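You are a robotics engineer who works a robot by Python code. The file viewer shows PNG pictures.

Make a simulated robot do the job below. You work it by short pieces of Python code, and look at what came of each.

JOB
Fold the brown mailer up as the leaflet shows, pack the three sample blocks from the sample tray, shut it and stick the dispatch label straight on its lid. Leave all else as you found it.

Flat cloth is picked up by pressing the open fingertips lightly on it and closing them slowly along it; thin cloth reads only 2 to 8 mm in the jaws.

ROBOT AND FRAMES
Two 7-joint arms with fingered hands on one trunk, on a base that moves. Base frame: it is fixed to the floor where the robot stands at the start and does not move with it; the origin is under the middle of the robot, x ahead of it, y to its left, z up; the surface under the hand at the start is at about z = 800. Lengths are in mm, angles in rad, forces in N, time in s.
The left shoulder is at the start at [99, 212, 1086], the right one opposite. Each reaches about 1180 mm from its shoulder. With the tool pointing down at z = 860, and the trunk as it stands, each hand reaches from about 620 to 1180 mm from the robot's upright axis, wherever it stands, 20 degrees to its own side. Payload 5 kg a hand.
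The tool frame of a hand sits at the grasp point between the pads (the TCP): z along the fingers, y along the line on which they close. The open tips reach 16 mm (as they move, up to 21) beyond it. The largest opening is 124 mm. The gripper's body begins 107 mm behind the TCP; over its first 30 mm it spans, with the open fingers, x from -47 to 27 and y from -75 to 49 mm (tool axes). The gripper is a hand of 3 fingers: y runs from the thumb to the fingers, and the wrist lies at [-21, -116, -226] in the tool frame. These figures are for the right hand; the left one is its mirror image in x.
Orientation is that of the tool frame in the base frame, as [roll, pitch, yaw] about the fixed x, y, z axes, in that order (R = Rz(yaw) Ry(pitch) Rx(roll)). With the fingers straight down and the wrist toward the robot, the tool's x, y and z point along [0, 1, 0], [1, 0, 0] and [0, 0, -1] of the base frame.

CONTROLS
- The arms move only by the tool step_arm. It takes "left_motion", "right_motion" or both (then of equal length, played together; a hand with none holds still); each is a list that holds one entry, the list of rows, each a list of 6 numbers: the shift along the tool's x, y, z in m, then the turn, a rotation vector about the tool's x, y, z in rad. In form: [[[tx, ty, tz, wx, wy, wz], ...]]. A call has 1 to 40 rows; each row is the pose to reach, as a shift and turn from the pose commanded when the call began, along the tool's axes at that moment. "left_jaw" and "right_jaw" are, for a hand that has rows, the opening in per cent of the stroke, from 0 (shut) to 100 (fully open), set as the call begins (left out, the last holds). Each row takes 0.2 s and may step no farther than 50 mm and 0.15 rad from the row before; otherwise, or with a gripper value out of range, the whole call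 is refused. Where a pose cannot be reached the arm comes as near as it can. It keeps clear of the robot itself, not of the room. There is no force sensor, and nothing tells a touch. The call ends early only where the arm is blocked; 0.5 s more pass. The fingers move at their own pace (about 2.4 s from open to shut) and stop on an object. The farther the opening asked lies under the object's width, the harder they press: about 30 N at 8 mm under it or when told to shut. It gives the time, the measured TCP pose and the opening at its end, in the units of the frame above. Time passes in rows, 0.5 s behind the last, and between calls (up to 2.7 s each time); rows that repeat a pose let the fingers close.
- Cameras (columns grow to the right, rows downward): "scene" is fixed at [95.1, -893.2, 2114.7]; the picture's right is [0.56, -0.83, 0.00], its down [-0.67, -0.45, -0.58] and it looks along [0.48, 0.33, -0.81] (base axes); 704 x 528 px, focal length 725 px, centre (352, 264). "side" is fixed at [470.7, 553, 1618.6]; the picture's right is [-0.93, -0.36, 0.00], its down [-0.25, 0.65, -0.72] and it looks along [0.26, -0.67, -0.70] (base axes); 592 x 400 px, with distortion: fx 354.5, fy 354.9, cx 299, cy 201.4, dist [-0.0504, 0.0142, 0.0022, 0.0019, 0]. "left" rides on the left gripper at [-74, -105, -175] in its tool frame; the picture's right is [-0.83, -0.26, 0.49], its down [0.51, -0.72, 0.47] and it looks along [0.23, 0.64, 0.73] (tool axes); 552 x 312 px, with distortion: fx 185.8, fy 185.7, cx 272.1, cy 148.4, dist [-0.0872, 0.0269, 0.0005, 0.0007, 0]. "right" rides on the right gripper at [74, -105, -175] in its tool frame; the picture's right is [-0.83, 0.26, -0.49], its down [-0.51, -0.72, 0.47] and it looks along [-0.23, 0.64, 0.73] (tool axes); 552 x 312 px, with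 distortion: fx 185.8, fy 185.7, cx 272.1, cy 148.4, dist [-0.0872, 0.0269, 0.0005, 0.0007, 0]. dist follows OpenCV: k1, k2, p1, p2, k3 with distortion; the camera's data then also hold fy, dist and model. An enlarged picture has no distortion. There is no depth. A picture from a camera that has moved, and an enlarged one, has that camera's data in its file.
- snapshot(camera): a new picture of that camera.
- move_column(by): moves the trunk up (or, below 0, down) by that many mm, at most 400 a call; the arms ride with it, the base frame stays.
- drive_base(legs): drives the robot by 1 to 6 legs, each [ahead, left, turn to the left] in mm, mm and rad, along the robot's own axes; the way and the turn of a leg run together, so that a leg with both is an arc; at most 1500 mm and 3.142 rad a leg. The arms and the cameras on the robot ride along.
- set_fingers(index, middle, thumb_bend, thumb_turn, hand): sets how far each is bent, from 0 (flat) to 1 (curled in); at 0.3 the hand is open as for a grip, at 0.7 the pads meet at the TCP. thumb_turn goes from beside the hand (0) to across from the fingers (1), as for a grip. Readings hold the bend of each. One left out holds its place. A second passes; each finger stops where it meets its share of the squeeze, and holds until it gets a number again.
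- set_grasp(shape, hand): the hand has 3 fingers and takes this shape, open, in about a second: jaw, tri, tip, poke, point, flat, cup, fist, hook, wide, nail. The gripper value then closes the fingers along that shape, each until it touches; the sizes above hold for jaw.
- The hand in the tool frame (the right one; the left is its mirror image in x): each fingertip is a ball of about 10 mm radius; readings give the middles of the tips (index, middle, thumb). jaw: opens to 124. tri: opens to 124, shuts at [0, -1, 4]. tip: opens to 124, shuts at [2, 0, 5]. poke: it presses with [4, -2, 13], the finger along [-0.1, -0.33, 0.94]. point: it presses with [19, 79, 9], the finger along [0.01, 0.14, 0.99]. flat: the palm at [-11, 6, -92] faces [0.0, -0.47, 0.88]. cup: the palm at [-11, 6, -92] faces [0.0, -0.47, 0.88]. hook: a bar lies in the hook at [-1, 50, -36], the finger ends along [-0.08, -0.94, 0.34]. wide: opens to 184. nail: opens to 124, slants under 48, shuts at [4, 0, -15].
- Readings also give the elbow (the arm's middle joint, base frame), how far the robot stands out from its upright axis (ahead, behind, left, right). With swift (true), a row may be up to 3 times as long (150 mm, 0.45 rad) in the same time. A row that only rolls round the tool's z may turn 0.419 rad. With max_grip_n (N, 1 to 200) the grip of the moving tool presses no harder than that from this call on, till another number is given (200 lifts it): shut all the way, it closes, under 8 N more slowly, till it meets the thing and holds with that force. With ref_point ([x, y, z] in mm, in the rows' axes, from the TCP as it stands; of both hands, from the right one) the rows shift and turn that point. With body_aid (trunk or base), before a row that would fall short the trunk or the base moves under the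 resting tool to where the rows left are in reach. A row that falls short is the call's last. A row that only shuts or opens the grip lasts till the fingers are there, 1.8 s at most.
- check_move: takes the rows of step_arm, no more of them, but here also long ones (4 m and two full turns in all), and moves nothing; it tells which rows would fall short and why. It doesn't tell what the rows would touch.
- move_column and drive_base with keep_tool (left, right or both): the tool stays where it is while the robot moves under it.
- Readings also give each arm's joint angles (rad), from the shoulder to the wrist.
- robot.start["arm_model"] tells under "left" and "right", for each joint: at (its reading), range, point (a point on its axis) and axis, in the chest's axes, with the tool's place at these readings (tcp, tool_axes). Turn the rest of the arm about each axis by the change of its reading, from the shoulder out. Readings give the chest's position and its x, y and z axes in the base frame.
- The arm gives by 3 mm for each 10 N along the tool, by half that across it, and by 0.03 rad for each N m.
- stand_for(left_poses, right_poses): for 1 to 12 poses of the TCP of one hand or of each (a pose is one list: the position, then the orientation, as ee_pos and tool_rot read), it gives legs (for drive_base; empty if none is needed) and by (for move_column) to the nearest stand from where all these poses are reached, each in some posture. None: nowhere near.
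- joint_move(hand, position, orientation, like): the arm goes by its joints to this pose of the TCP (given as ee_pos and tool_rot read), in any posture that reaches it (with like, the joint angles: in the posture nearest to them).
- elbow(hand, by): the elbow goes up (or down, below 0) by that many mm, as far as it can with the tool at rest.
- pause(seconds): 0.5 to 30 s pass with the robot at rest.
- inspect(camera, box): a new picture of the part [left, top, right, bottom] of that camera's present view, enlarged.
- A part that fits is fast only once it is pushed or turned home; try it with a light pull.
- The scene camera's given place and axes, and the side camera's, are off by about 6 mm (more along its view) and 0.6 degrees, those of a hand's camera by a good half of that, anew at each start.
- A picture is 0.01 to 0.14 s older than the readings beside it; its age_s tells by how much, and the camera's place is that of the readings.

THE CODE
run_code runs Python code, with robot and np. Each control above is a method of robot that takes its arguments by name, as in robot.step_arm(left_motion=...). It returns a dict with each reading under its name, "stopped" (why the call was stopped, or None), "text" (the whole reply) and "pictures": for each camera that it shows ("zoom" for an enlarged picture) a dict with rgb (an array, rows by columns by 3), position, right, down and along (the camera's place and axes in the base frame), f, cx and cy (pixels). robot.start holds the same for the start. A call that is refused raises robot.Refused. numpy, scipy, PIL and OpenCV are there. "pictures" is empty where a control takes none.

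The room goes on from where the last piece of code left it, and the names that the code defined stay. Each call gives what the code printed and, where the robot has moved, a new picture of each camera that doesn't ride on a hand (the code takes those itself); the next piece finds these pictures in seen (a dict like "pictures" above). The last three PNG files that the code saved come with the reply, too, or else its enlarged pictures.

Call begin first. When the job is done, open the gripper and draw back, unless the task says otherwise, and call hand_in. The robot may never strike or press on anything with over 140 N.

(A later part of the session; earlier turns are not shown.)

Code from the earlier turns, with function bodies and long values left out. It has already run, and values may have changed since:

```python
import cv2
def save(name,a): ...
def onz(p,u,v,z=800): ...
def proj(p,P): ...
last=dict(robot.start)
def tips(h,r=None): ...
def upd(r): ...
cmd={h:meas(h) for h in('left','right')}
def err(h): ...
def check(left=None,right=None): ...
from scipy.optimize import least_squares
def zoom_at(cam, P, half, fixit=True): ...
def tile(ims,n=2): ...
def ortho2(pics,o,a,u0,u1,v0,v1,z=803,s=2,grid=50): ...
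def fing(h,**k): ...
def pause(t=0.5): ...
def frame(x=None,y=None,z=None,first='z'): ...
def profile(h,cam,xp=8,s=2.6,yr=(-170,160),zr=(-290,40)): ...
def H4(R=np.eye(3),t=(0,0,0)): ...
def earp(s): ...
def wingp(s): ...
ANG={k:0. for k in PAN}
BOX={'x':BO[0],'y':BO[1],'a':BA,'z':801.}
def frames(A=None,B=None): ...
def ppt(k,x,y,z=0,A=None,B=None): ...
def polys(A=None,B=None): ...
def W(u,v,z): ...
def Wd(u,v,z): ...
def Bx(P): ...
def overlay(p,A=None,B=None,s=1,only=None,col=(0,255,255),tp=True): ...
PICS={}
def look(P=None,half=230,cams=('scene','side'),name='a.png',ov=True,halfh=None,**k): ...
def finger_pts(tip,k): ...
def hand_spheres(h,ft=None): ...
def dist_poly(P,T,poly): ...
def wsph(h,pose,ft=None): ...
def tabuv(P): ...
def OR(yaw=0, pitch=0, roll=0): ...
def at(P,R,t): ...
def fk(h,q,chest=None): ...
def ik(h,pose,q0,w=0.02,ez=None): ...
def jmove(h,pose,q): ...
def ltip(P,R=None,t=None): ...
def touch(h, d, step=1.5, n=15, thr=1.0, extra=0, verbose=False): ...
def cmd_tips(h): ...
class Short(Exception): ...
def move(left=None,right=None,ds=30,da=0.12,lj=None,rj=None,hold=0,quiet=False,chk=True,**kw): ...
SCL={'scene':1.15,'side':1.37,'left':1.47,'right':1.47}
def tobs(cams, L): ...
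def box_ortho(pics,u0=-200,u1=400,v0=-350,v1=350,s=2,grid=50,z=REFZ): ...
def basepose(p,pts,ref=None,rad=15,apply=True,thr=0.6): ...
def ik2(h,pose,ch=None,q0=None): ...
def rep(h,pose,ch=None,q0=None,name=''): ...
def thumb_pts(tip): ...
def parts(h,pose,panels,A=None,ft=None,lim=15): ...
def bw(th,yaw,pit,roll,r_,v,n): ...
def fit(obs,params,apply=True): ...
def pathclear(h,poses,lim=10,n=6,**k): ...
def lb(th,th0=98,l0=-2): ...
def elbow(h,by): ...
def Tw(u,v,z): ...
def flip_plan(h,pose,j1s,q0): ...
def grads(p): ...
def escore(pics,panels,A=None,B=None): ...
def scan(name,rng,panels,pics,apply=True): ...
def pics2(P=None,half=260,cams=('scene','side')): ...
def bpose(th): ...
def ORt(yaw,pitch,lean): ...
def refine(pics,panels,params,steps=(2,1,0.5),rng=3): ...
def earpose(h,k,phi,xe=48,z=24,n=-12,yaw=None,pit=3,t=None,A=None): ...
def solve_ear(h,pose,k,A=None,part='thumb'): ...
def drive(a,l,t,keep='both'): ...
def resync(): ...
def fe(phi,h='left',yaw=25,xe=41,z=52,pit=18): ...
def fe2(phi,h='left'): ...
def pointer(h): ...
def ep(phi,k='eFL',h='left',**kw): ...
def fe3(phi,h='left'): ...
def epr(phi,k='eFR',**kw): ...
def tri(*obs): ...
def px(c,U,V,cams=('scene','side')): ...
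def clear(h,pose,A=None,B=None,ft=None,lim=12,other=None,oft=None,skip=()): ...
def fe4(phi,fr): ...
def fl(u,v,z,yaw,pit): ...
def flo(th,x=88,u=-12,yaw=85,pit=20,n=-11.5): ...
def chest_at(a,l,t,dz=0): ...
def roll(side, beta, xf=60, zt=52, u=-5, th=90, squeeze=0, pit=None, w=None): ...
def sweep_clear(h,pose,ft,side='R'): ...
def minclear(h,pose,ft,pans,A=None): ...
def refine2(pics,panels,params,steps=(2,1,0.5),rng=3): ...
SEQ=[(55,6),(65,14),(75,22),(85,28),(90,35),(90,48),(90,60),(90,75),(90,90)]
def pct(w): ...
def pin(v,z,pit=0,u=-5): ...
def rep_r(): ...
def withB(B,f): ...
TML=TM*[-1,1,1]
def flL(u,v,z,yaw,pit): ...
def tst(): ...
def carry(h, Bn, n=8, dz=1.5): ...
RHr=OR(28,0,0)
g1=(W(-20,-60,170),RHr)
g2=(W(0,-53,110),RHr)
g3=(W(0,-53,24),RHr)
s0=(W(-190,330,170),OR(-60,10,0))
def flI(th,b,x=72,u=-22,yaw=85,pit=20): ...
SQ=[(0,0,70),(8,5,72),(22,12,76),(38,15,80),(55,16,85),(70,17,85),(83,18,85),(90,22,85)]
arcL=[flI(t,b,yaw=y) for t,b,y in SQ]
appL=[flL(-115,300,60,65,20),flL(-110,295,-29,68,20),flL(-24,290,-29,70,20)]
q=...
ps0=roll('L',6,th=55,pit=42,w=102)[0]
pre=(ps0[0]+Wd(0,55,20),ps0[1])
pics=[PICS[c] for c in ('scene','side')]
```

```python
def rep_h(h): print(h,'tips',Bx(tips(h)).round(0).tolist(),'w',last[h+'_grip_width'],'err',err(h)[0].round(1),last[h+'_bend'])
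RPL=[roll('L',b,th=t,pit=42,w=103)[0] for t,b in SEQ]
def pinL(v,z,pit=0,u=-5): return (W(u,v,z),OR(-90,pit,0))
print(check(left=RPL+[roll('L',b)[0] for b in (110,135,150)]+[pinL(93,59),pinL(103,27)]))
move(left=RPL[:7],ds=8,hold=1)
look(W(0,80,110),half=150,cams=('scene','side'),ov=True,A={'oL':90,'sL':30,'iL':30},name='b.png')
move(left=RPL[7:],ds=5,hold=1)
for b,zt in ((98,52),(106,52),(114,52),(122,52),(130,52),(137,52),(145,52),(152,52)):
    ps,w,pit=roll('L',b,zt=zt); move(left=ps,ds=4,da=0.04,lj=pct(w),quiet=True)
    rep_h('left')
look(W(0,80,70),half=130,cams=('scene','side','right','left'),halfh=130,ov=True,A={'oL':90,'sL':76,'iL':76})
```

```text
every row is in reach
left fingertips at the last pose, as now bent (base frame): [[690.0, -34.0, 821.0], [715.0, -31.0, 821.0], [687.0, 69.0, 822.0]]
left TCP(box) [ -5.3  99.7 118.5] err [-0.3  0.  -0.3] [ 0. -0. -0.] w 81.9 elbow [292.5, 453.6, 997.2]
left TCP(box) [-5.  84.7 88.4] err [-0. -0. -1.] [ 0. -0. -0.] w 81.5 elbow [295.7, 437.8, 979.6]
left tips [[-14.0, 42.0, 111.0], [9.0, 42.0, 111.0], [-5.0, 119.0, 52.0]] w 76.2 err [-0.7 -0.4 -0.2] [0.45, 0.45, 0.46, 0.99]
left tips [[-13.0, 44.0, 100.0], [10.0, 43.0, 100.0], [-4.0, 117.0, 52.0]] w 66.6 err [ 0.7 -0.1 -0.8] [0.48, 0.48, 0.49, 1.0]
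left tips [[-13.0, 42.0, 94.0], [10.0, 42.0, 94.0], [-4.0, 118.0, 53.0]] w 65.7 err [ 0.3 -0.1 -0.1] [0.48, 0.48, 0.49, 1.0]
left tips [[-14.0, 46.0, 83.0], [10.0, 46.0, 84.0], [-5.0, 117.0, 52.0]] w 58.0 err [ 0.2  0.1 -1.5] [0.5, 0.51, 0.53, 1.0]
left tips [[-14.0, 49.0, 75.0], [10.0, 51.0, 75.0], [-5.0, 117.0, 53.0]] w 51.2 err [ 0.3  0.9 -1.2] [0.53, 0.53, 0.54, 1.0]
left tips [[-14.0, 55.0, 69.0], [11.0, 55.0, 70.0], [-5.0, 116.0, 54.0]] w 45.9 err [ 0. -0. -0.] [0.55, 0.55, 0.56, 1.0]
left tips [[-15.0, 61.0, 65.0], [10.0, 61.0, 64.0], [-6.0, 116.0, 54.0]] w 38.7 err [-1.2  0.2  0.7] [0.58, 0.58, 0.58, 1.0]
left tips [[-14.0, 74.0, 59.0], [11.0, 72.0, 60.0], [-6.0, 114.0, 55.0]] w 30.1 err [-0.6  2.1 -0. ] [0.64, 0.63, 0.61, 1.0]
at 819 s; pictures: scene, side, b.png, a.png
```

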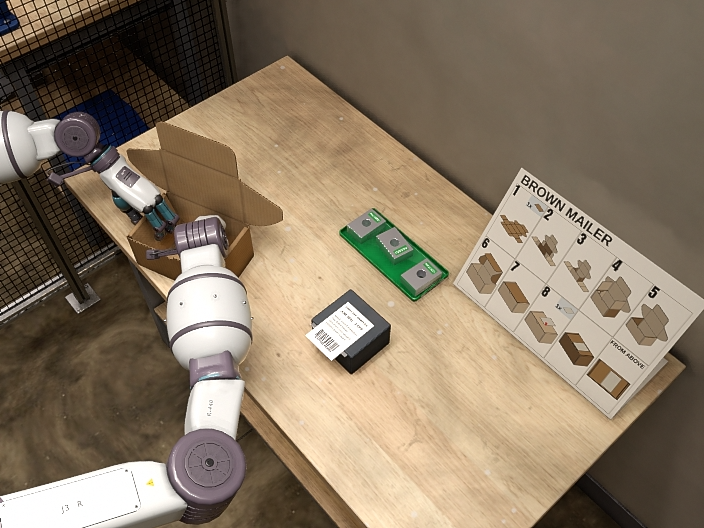

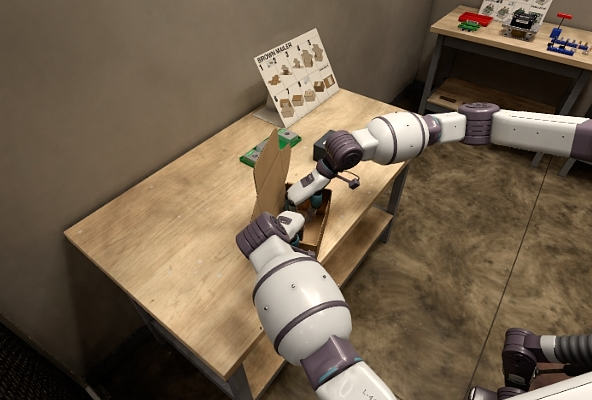

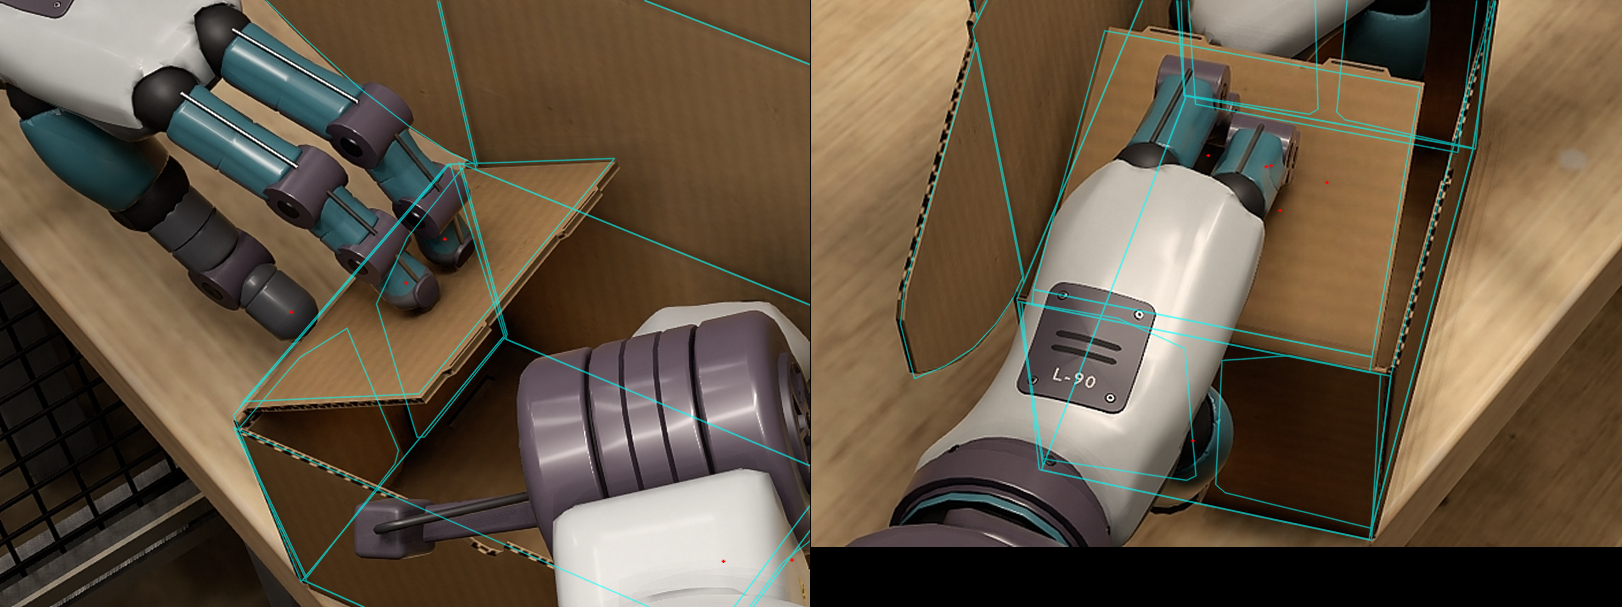

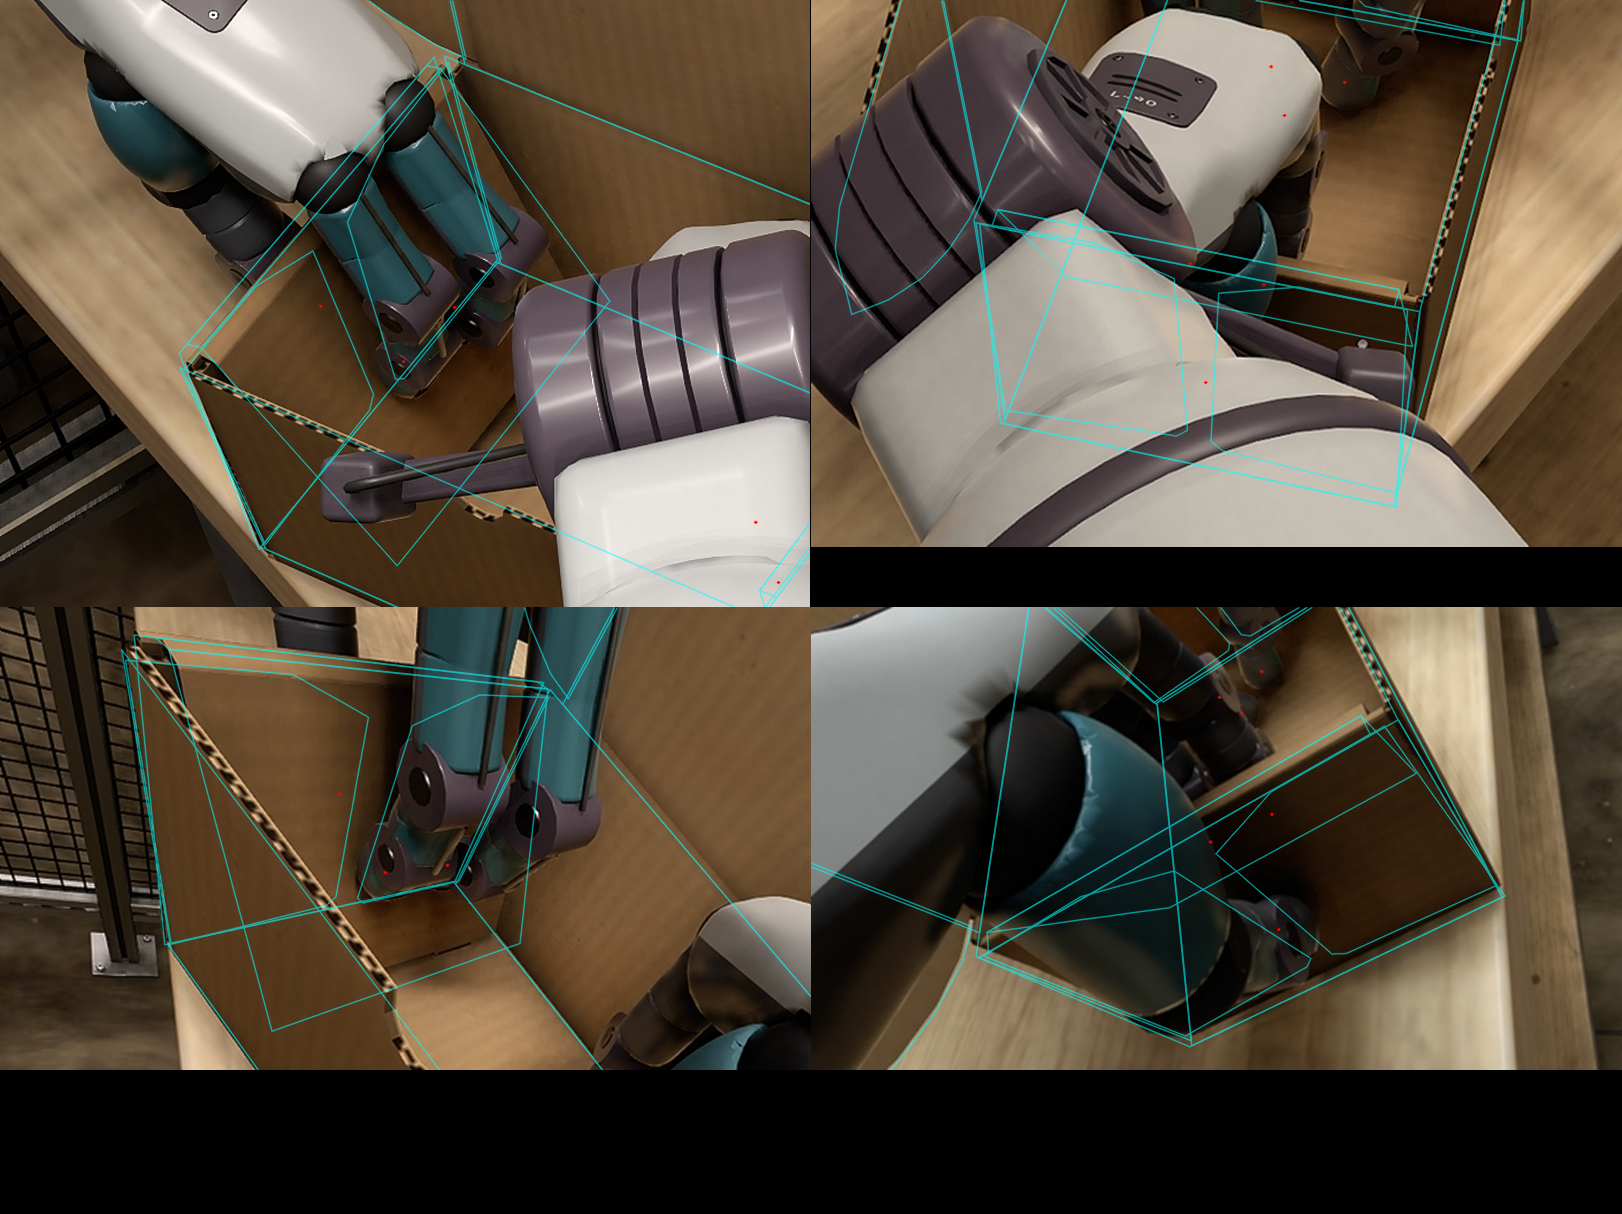

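```python
c=W(0,-4,0); BOX.update(x=c[0],y=c[1])
move(left=pinL(98,60,3),ds=3,da=0.04,lj=pct(40),hold=2,quiet=True); rep_h('left')
move(left=pinL(93,59,0),ds=3,lj=29,hold=2,quiet=True); rep_h('left')
move(left=pinL(92,27,0),ds=5,hold=1,quiet=True); rep_h('left')
for v,j in((96,21),(100,13),(103,0)):
    move(left=pinL(v,27,0),ds=2,lj=j,hold=3,quiet=True,max_grip_n=70); rep_h('left')
move(left=pinL(104,27,0),ds=2,hold=5,quiet=True); rep_h('left')
look(W(0,95,20),half=110,cams=('scene','right'),halfh=70,ov=False)
```

```text
left tips [[-13.0, 80.0, 54.0], [11.0, 79.0, 55.0], [-7.0, 118.0, 54.0]] w 22.3 err [-0.5  1.1 -2.1] [0.65, 0.64, 0.63, 1.0]
left tips [[-13.0, 64.0, 53.0], [10.0, 64.0, 53.0], [-6.0, 122.0, 56.0]] w 38.1 err [-0.4 -0.6 -0.2] [0.58, 0.58, 0.58, 1.0]
left tips [[-14.0, 65.0, 20.0], [8.0, 64.0, 20.0], [-5.0, 120.0, 23.0]] w 36.9 err [-0.5 -0.2 -1.1] [0.59, 0.59, 0.58, 1.0]
left tips [[-12.0, 79.0, 22.0], [10.0, 77.0, 22.0], [-5.0, 118.0, 24.0]] w 25.4 err [ 0.1  2.  -0.8] [0.65, 0.64, 0.62, 1.0]
left tips [[-13.0, 88.0, 21.0], [10.0, 86.0, 21.0], [-5.0, 118.0, 24.0]] w 16.3 err [-0.3  1.8 -1.6] [0.69, 0.67, 0.65, 1.0]
left tips [[-15.0, 94.0, 20.0], [11.0, 93.0, 22.0], [-7.0, 118.0, 23.0]] w 4.4 err [ 0.3 -0.1 -1.6] [0.7, 0.7, 0.66, 1.0]
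left tips [[-15.0, 94.0, 20.0], [11.0, 94.0, 22.0], [-7.0, 118.0, 23.0]] w 3.8 err [ 0.5 -1.1 -1.6] [0.7, 0.7, 0.66, 1.0]
at 830 s; pictures: scene, side, a.png
```

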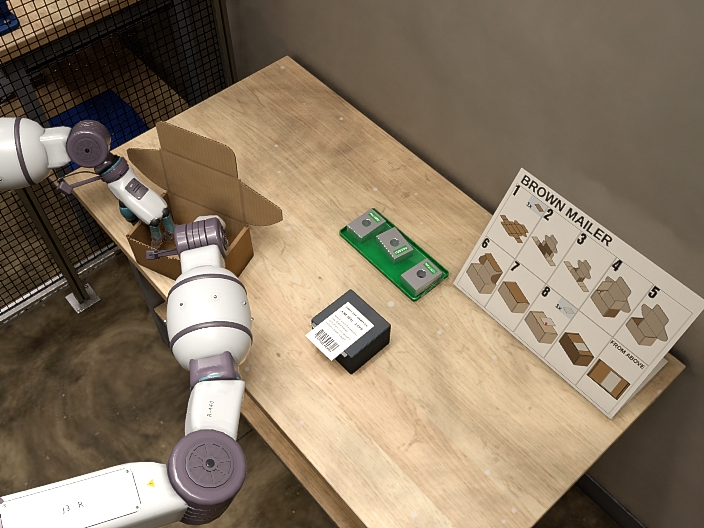

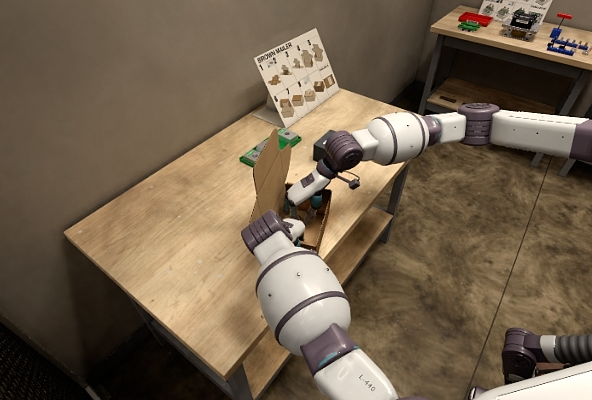

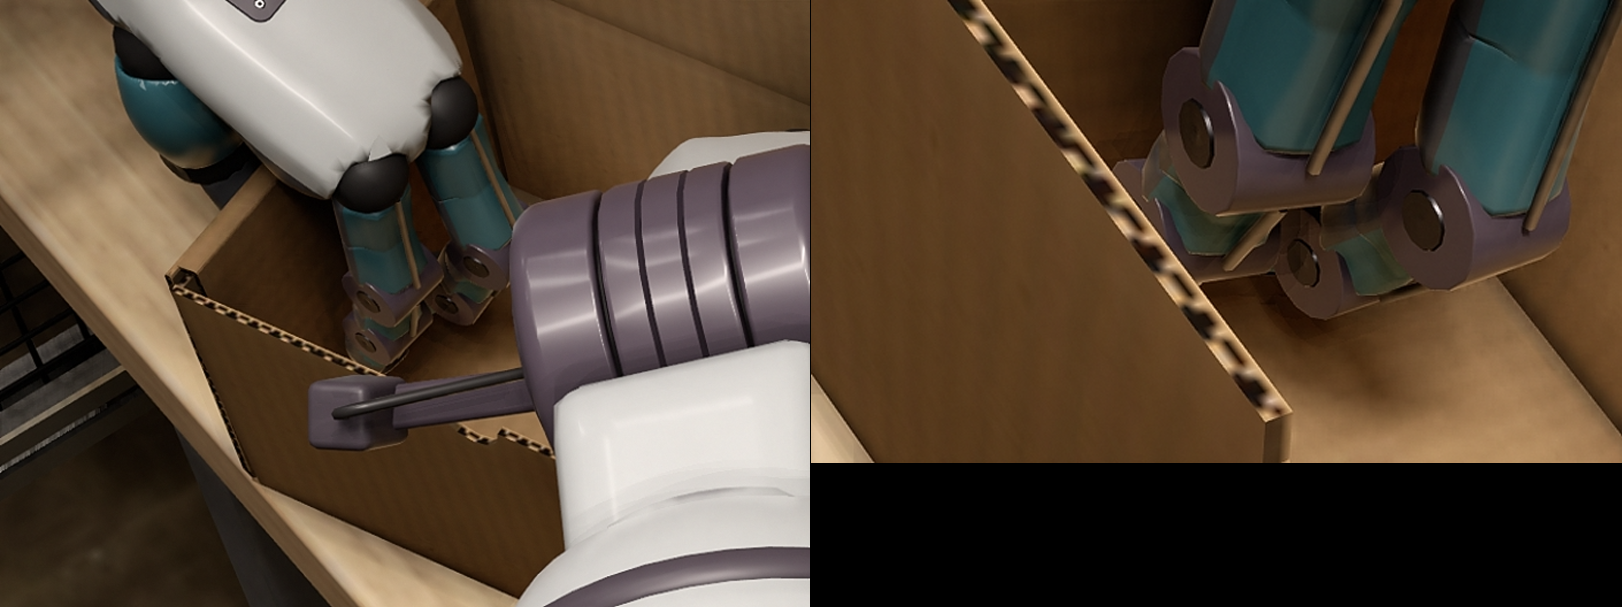

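```python
ANG.update(oL=90,sL=90,iL=90,eFL=90,eBL=90)
move(left=cmd['left'],lj=35,hold=6,quiet=True)
move(left=[pinL(105,130),(W(-60,190,190),OR(-70,10,0))],ds=15)
move(right=[(W(0,-50,40),RHr),(W(-5,-50,130),RHr),(W(-40,-130,190),OR(45,5,0))],ds=15)
look(W(0,0,40),half=170,cams=('scene','side','right','left'),halfh=170,ov=False)
ims=[cv2.resize(zoom_at(c,W(0,v,5),75)['rgb'],None,fx=s,fy=s,interpolation=cv2.INTER_CUBIC) for c,v,s in (('scene',102,1.15),('side',-102,1.37),('right',102,1.47),('left',-102,1.47))]
save('b.png',tile([np.clip((i/255.)**0.6*255,0,255).astype(np.uint8) for i in ims]))
```

```text
left TCP(box) [-59.5 188.8 188. ] err [ 0.6 -1.1 -2. ] [-0.   -0.   -0.01] w 44.5 elbow [257.6, 544.4, 1147.1]
right TCP(box) [ -41. -131.  190.] err [-0.8 -1.1  0. ] [0. 0. 0.] w 5.2 elbow [262.6, -578.7, 1100.4]
at 840 s; pictures: scene, side, a.png, b.png
```

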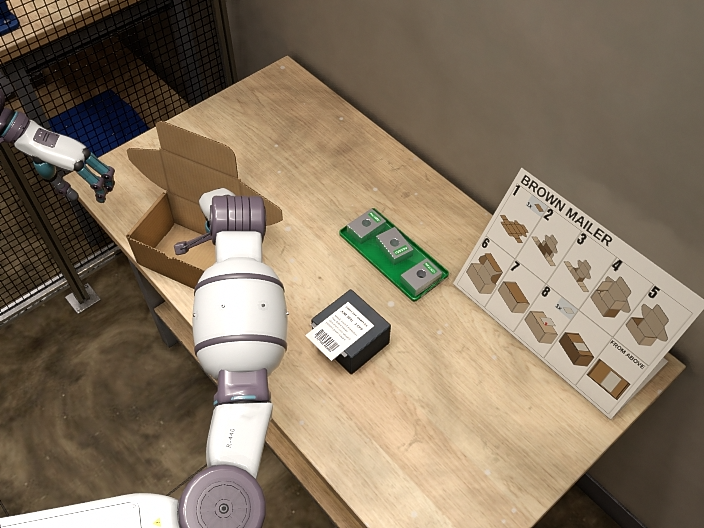

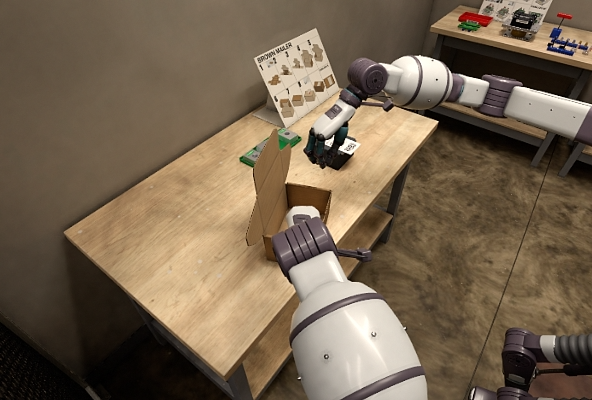

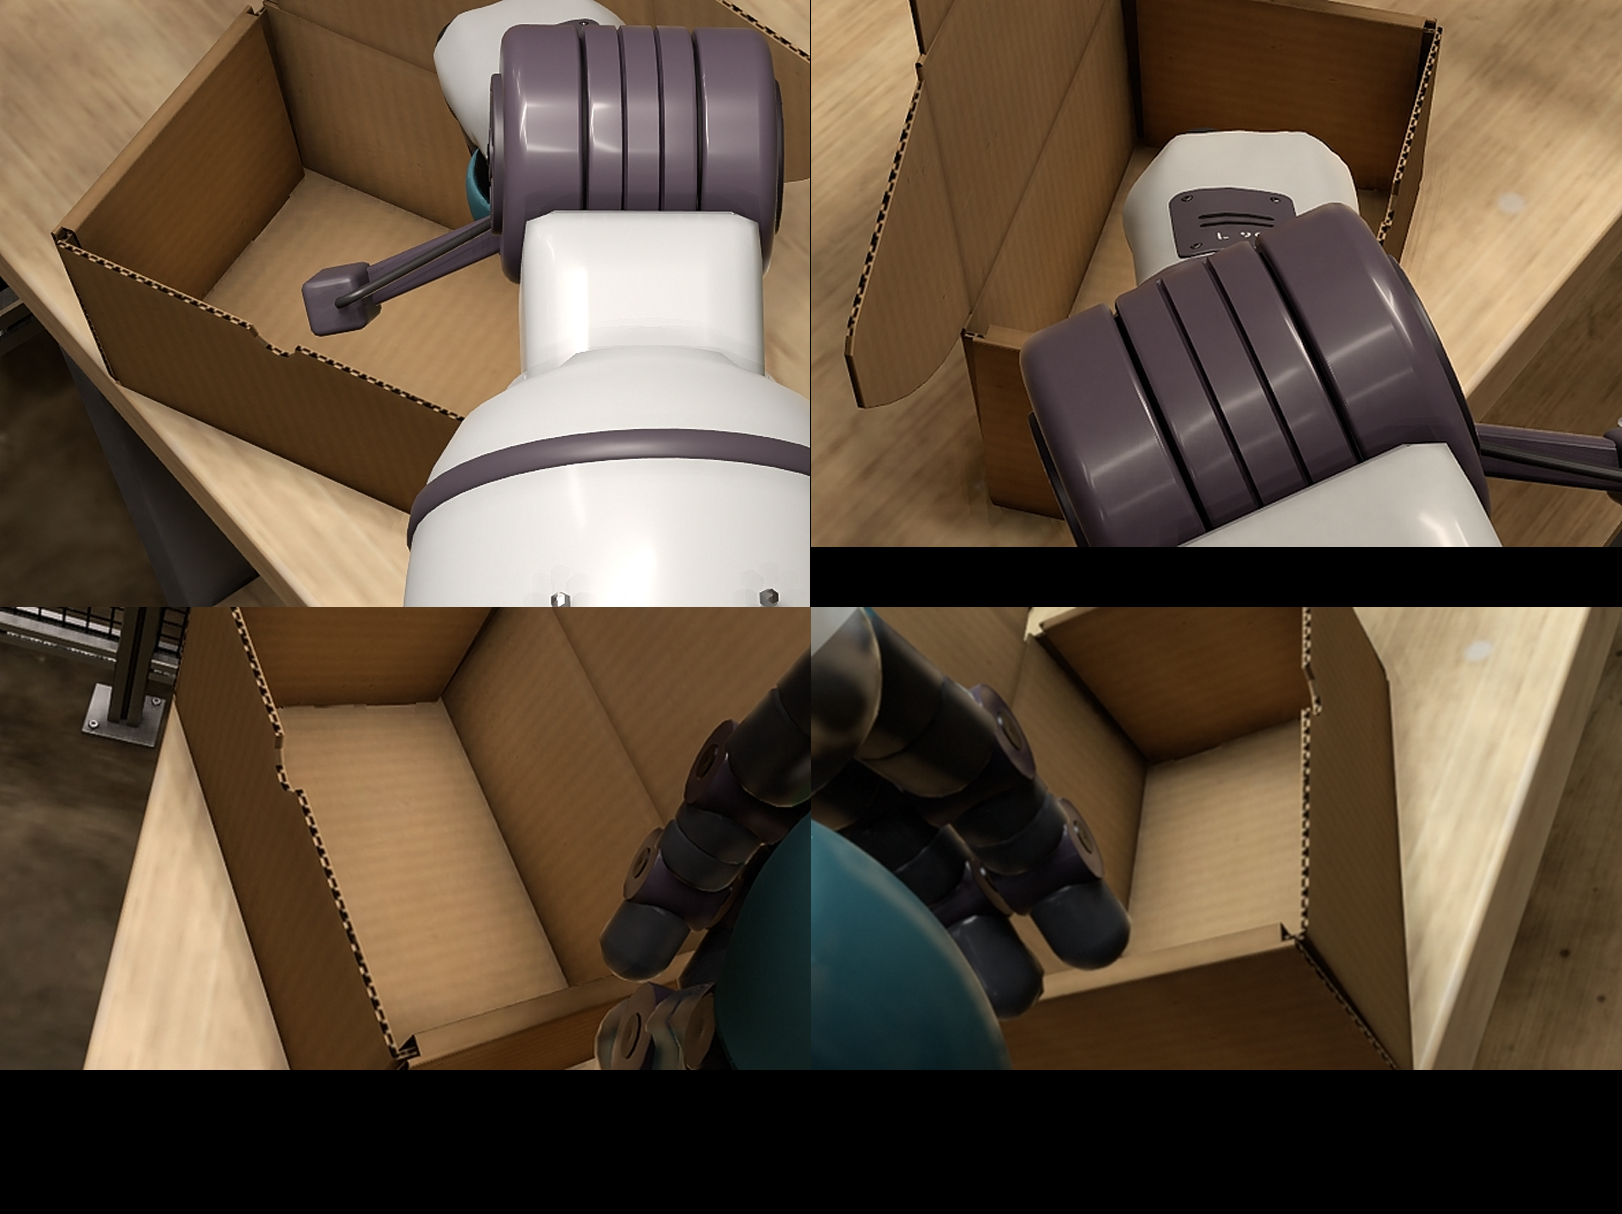

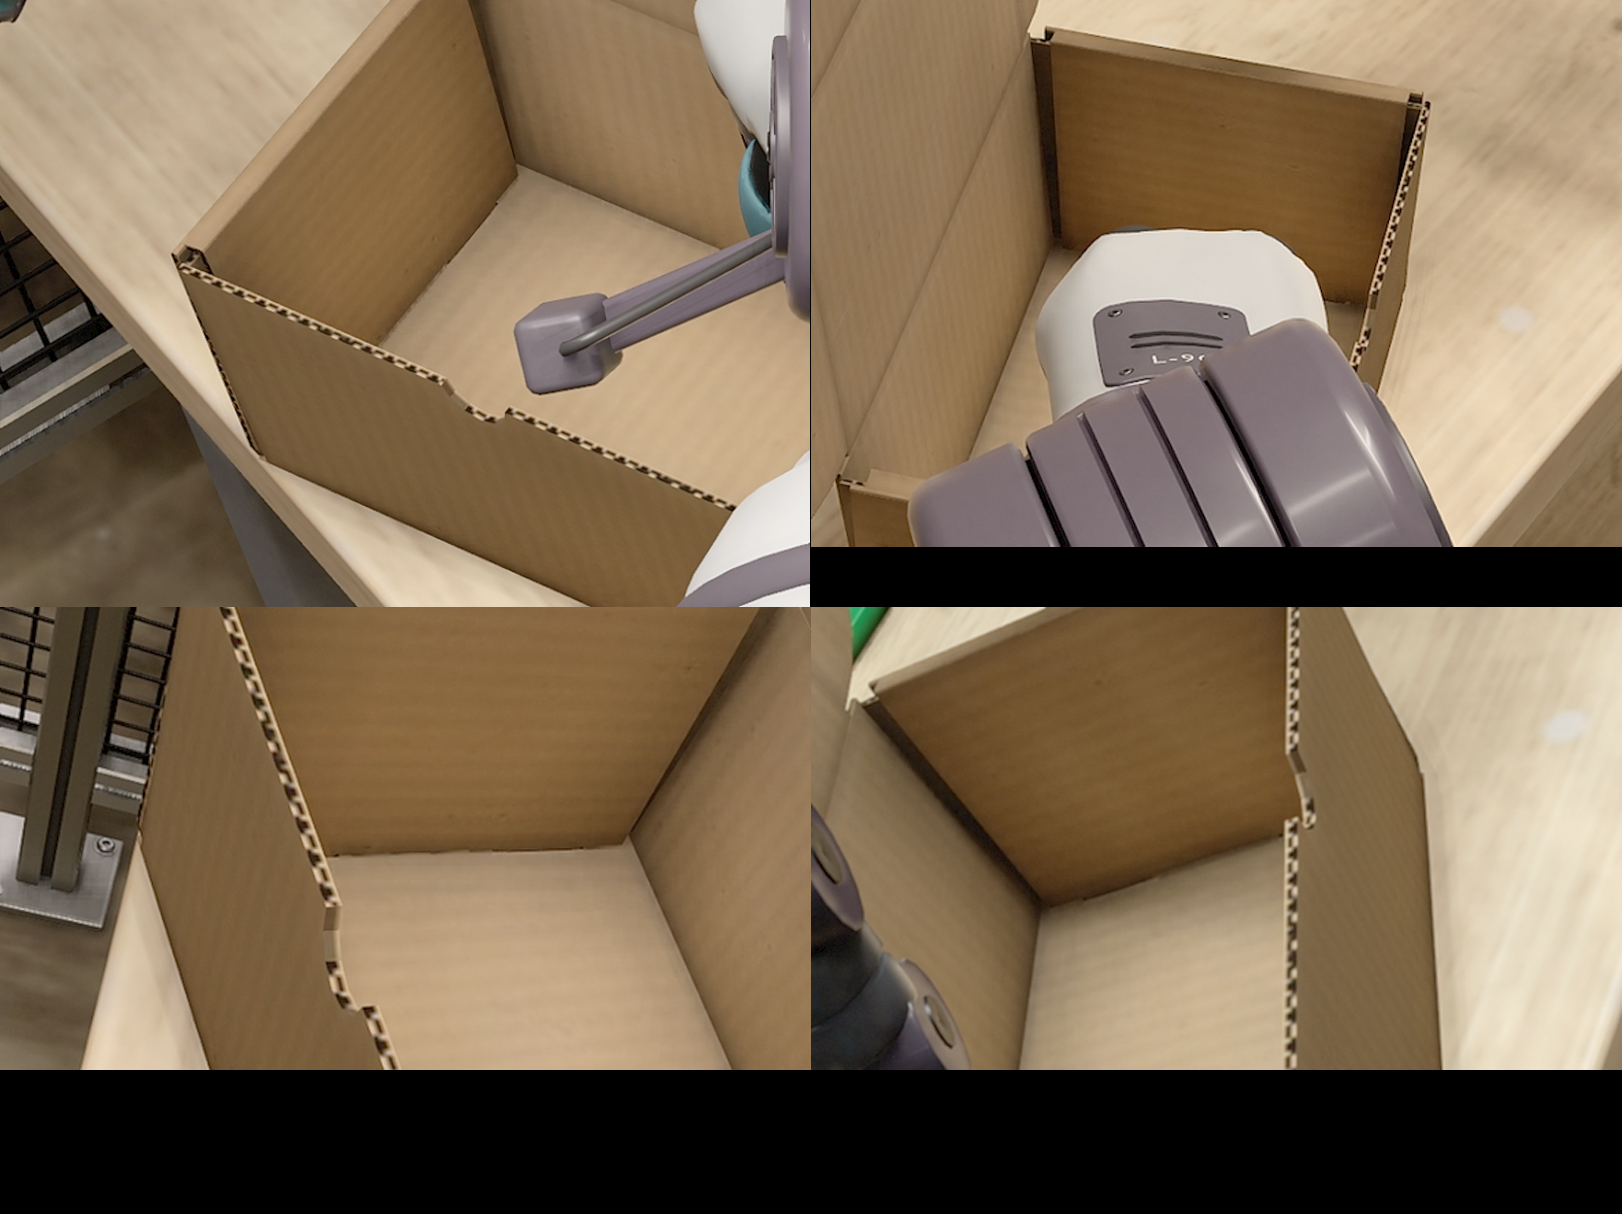

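```python
pics=[PICS[c] for c in ('scene','side','left','right')]
ANG.update(sL=90,iL=90,sR=90,iR=90)
refine2(pics,['front','oL','iL','back','lid','wL','tuck','oR','iR'],['x','y','a','front','back','lid'],steps=(1,0.5))
move(left=(W(-130,300,260),OR(-50,10,0)),ds=30)
move(right=pin(-104.5,140,0,u=0),ds=20,rj=35)
move(right=pin(-104.5,58,0,u=0),ds=12)
move(right=cmd['right'],rj=0,hold=8,max_grip_n=30); rep_r()
c=Tw(25,-80,0); Bn=dict(x=c[0],y=c[1],a=-0.12); print(Bn)
move(right=carry('right',Bn),ds=8,da=0.04); BOX.update(Bn); rep_r()
move(right=cmd['right'],rj=35,hold=6,quiet=True)
p,R=cmd['right']
move(right=[(p+[0,0,90],R),(p+Wd(-70,-150,170),OR(40,0,0))],ds=20)
ims=[cv2.resize(zoom_at(c,np.array([960,-435,820.]),h)['rgb'],None,fx=s,fy=s,interpolation=cv2.INTER_CUBIC) for c,h,s in (('scene',170,1.15),('side',170,1.37))]
save('a.png',tile(ims))
```

```text
{'x': 711.912, 'y': -88.349, 'a': 0.117, 'front': 86.5, 'back': 87.5, 'lid': -1.961}
left TCP(box) [-129.9  300.8  259.4] err [ 0.   0.8 -0.6] [ 0.   -0.   -0.01] w 44.5 elbow [131.6, 617.0, 1186.7]
right TCP(box) [   0.6 -102.4  141.1] err [0.4 2.1 1.1] [ 0. -0.  0.] w 43.4 elbow [346.3, -453.6, 1101.1]
right TCP(box) [   1.9 -103.8   58.2] err [1.8 0.9 0.2] [0. 0. 0.] w 43.4 elbow [338.2, -444.8, 1069.1]
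right TCP(box) [   1.6 -103.7   58.6] err [1.5 0.9 0.6] [0. 0. 0.] w 5.1 elbow [338.2, -444.8, 1069.1]
tips [[-3.0, -93.0, 54.0], [17.0, -92.0, 55.0], [3.0, -115.0, 55.0]] w 5.1 err [1.5 0.9 0.6] [0.69, 0.7, 0.68, 1.0]
{'x': np.float64(779.8445033914511), 'y': np.float64(-91.72705532665725), 'a': -0.12}
right TCP(box) [  42.2 -112.2   58.3] err [-0.4  0.6  0.3] [ 0. -0.  0.] w 5.3 elbow [348.4, -430.9, 1074.1]
tips [[-5.0, -93.0, 54.0], [15.0, -93.0, 55.0], [1.0, -116.0, 55.0]] w 5.3 err [-0.4  0.6  0.3] [0.7, 0.7, 0.68, 1.0]
right TCP(box) [ -69.3 -254.5  228.1] err [ 0.7 -0.1  0.1] [-0.   -0.01 -0.  ] w 41.0 elbow [220.8, -627.1, 1144.1]
at 858 s; pictures: scene, side, a.png
```

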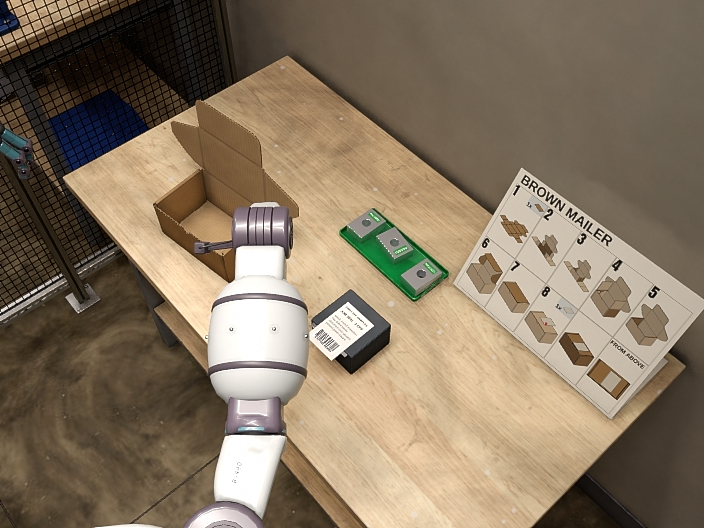

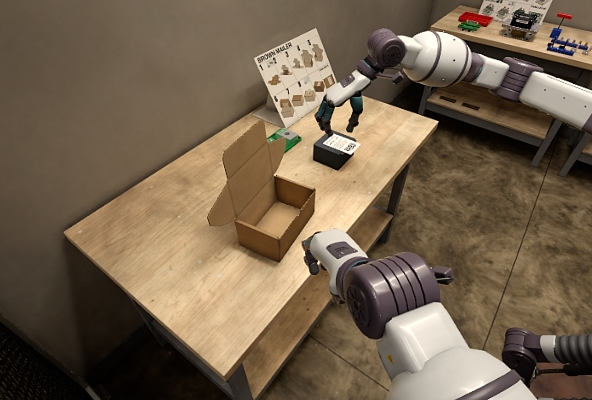

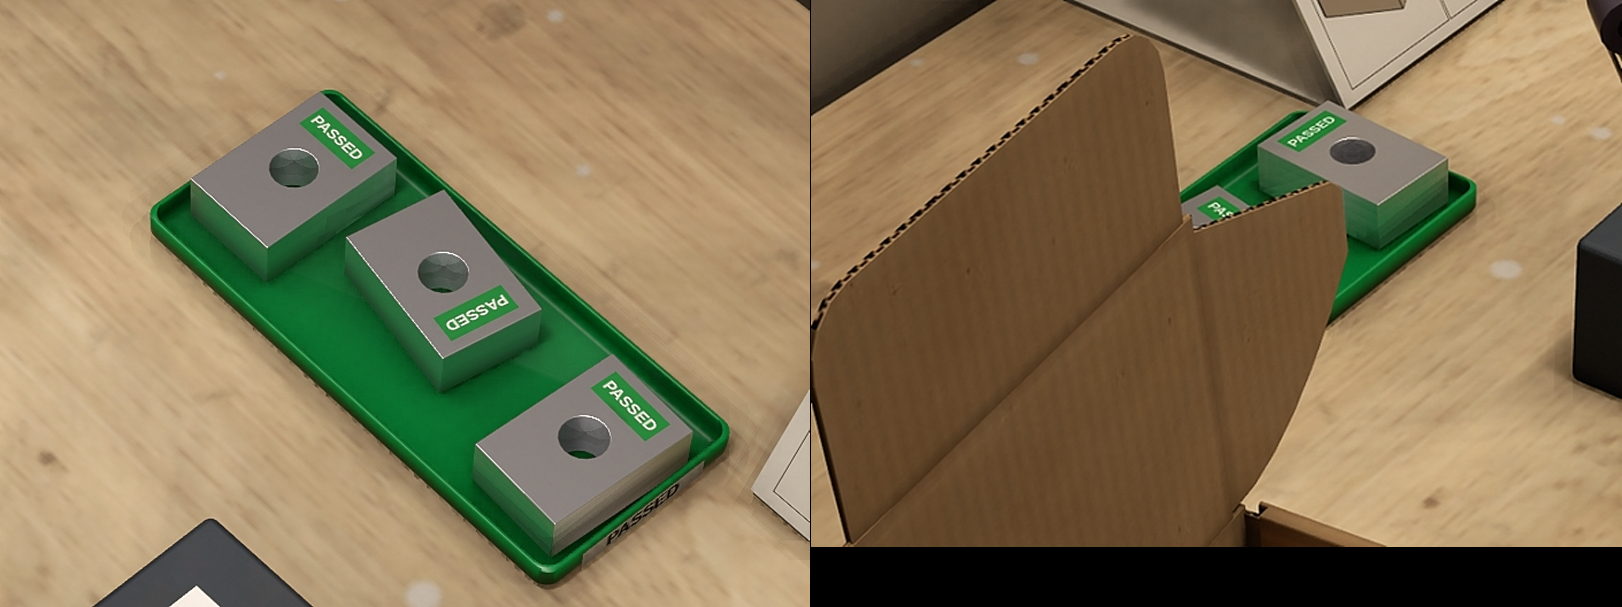

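```python
zs=zoom_at('scene',np.array([960,-435,820.]),170); zd=zoom_at('side',np.array([960,-435,820.]),170)
def S(u,v): return ((u+.5)/1.15-.5,(v+.5)/1.15-.5)
def D(u,v): return ((u-811+.5)/1.37-.5,(v+.5)/1.37-.5)
def tri2(obs):
    f=lambda P: np.concatenate([proj(p,P)[0]-np.array(uv) for p,uv in obs])
    s=least_squares(f,np.array([950,-450,830.])); return s.x,np.abs(s.fun).max()
for a,b in (((473,442),(1378,203)),((611,354),(1258,143)),((692,434),(1328,99)),((555,523),(1448,158))):
    print(tri2([(zs,S(*a)),(zd,D(*b))]))
```

```text
(array([ 908.1 , -499.26,  830.28]), np.float64(0.0763011308022783))
(array([ 978.26, -524.12,  829.9 ]), np.float64(0.3535540697118904))
(array([ 962.35, -571.61,  828.61]), np.float64(0.9568884010954548))
(array([ 892.73, -546.87,  828.8 ]), np.float64(0.6852722212499884))
at 858 s; pictures: 1214_zoom.png, 1215_zoom.png
```

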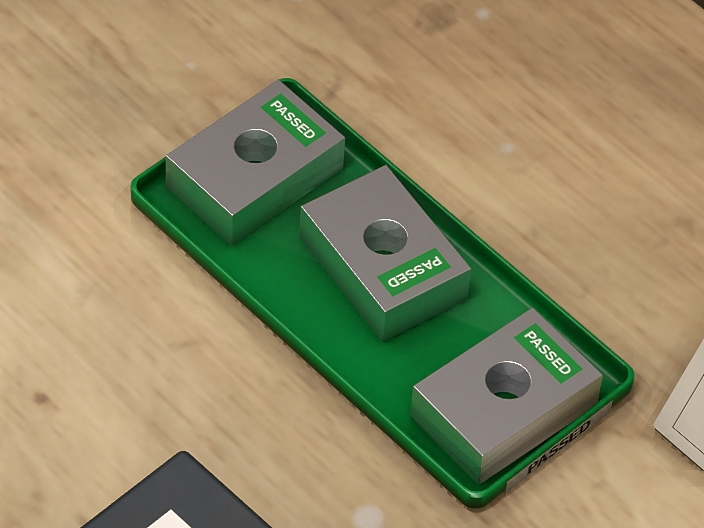

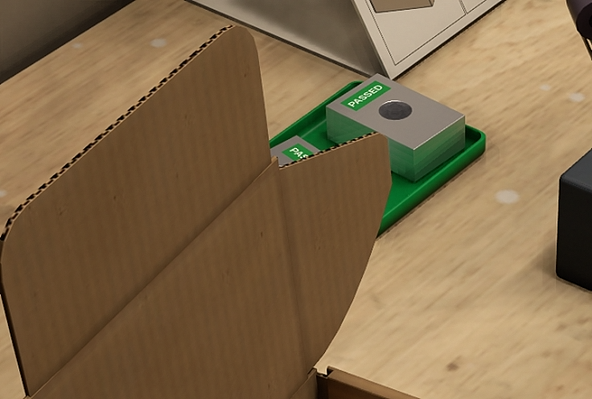

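```python
BL={}
for k,cs,bt in (('A',[(190,181),(319,92),(397,158),(267,247)],(3,(266,279))),('B',[(443,358),(345,239),(444,190),(541,309)],(0,(441,391))),('C',[(473,442),(611,354),(692,434),(555,523)],(3,(552,555)))):
    P=np.array([onz(zs,*S(*c),829.5) for c in cs]); d=(P[1]-P[0]+P[2]-P[3])/2; e=(P[2]-P[1]+P[3]-P[0])/2
    zb=min(np.arange(795,820,0.5),key=lambda z:np.linalg.norm(proj(zs,np.r_[P[bt[0]][:2],z])[0]-S(*bt[1])))
    BL[k]=dict(c=P.mean(0),yaw=np.arctan2(d[1],d[0])); print(k,P.mean(0).round(1),np.linalg.norm(d).round(1),np.linalg.norm(e).round(1),np.degrees(BL[k]['yaw']).round(1),'bottom',zb,tabuv(P).round().tolist())
for z in (808,811,814):
    print(z,tabuv(np.array([onz(zs,*S(*c),z) for c in ((147,214),(329,87),(735,428),(546,578))])).round().tolist())
print(tri2([(zs,S(548,572)),(zd,D(1476,184))]))
```

```text
A [ 989.2 -360.8  829.5] 74.8 49.0 -15.6 bottom 807.0 [[258.0, -262.0], [333.0, -263.0], [333.0, -312.0], [259.0, -311.0]]
B [ 976.1 -443.8  829.5] 74.1 49.8 64.9 bottom 806.0 [[274.0, -402.0], [286.0, -330.0], [336.0, -339.0], [322.0, -412.0]]
C [ 935.2 -535.5  829.5] 73.5 50.7 -19.8 bottom 806.0 [[253.0, -441.0], [327.0, -448.0], [322.0, -498.0], [250.0, -492.0]]
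808 [[244.0, -251.0], [351.0, -251.0], [351.0, -499.0], [239.0, -499.0]]
811 [[242.0, -252.0], [350.0, -253.0], [349.0, -500.0], [238.0, -500.0]]
814 [[241.0, -254.0], [348.0, -254.0], [347.0, -502.0], [236.0, -502.0]]
(array([ 880.32, -552.31,  813.62]), np.float64(0.04330829195811248))
at 858 s; pictures: none, as the robot has not moved
```

```python
look(W(0,0,60),half=200,cams=('scene','side','left'),halfh=200,ov=False)
pics=[PICS[c] for c in ('scene','side','left')]
refine2(pics,['front','oL','iL','back','lid','wL','tuck','oR','iR','wR'],['x','y','a','front','back','lid'],steps=(2,1,0.5))
save('a.png',tile([overlay(PICS[c],s=SCL[c]) for c in ('scene','side','left')]))
def ftw(w,h='right'):
    f=np.array([[8,w/2,4.6],[-15.5,w/2,4.8],[0,-w/2,3.3]]); 
    if h=='left': f[:,0]*=-1
    return f
PW=['front','back','lid','iL','iR','sL','sR','wR','wL']
for wd in (50,74):
    ft=ftw(wd+21+6)
    for yaw in (0,20,40,55,70,90):
        for pit in (-8,0):
            G=[(u,v,minclear('right',(W(u,v,21),OR(yaw,pit,0)),ft,PW)) for u in range(-36,37,6) for v in range(-72,73,8)]
            G=np.array(G); ok=G[G[:,2]>1]
            print(wd,yaw,pit,'best',G[G[:,2].argmax()].round(0),('u',ok[:,0].min(),ok[:,0].max(),'v',ok[:,1].min(),ok[:,1].max()) if len(ok) else '-')
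```

```text
{'x': 782.345, 'y': -89.227, 'a': -0.124, 'front': 87.0, 'back': 87.5, 'lid': -1.461}
50 0 -8 best [-6. 64.  0.] -
50 0 0 best [  0. -72.  -1.] -
50 20 -8 best [-6.  0.  0.] -
50 20 0 best [  0. -72.  -1.] -
50 40 -8 best [ -6. -40.   6.] ('u', np.float64(-12.0), np.float64(-6.0), 'v', np.float64(-56.0), np.float64(48.0))
50 40 0 best [  0. -32.   5.] ('u', np.float64(0.0), np.float64(0.0), 'v', np.float64(-48.0), np.float64(48.0))
50 55 -8 best [-6.  0. 15.] ('u', np.float64(-18.0), np.float64(6.0), 'v', np.float64(-48.0), np.float64(40.0))
50 55 0 best [ 0.  8. 12.] ('u', np.float64(-12.0), np.float64(6.0), 'v', np.float64(-40.0), np.float64(40.0))
50 70 -8 best [ -6. -16.  26.] ('u', np.float64(-30.0), np.float64(18.0), 'v', np.float64(-40.0), np.float64(32.0))
50 70 0 best [ 0.  8. 23.] ('u', np.float64(-24.0), np.float64(18.0), 'v', np.float64(-32.0), np.float64(40.0))
50 90 -8 best [-24. -16.  20.] ('u', np.float64(-36.0), np.float64(0.0), 'v', np.float64(-32.0), np.float64(24.0))
50 90 0 best [-24.  -8.  20.] ('u', np.float64(-36.0), np.float64(0.0), 'v', np.float64(-24.0), np.float64(32.0))
74 0 -8 best [-6. 64. -8.] -
74 0 0 best [-36.   0.  -4.] -
74 20 -8 best [-6. 64. -6.] -
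74 20 0 best [-36.   0.  -4.] -
74 40 -8 best [ -6. -40.   2.] ('u', np.float64(-6.0), np.float64(-6.0), 'v', np.float64(-48.0), np.float64(40.0))
74 40 0 best [  0. -32.   0.] -
74 55 -8 best [-6.  0. 11.] ('u', np.float64(-18.0), np.float64(0.0), 'v', np.float64(-40.0), np.float64(32.0))
74 55 0 best [0. 8. 9.] ('u', np.float64(-12.0), np.float64(6.0), 'v', np.float64(-32.0), np.float64(40.0))
74 70 -8 best [-6.  8. 25.] ('u', np.float64(-24.0), np.float64(12.0), 'v', np.float64(-32.0), np.float64(24.0))
74 70 0 best [ 0.  8. 21.] ('u', np.float64(-24.0), np.float64(18.0), 'v', np.float64(-24.0), np.float64(32.0))
74 90 -8 best [-24.  -8.  20.] ('u', np.float64(-36.0), np.float64(-6.0), 'v', np.float64(-24.0), np.float64(16.0))
74 90 0 best [-24.   0.  19.] ('u', np.float64(-36.0), np.float64(-6.0), 'v', np.float64(-16.0), np.float64(24.0))
at 858 s; pictures: a.png
```

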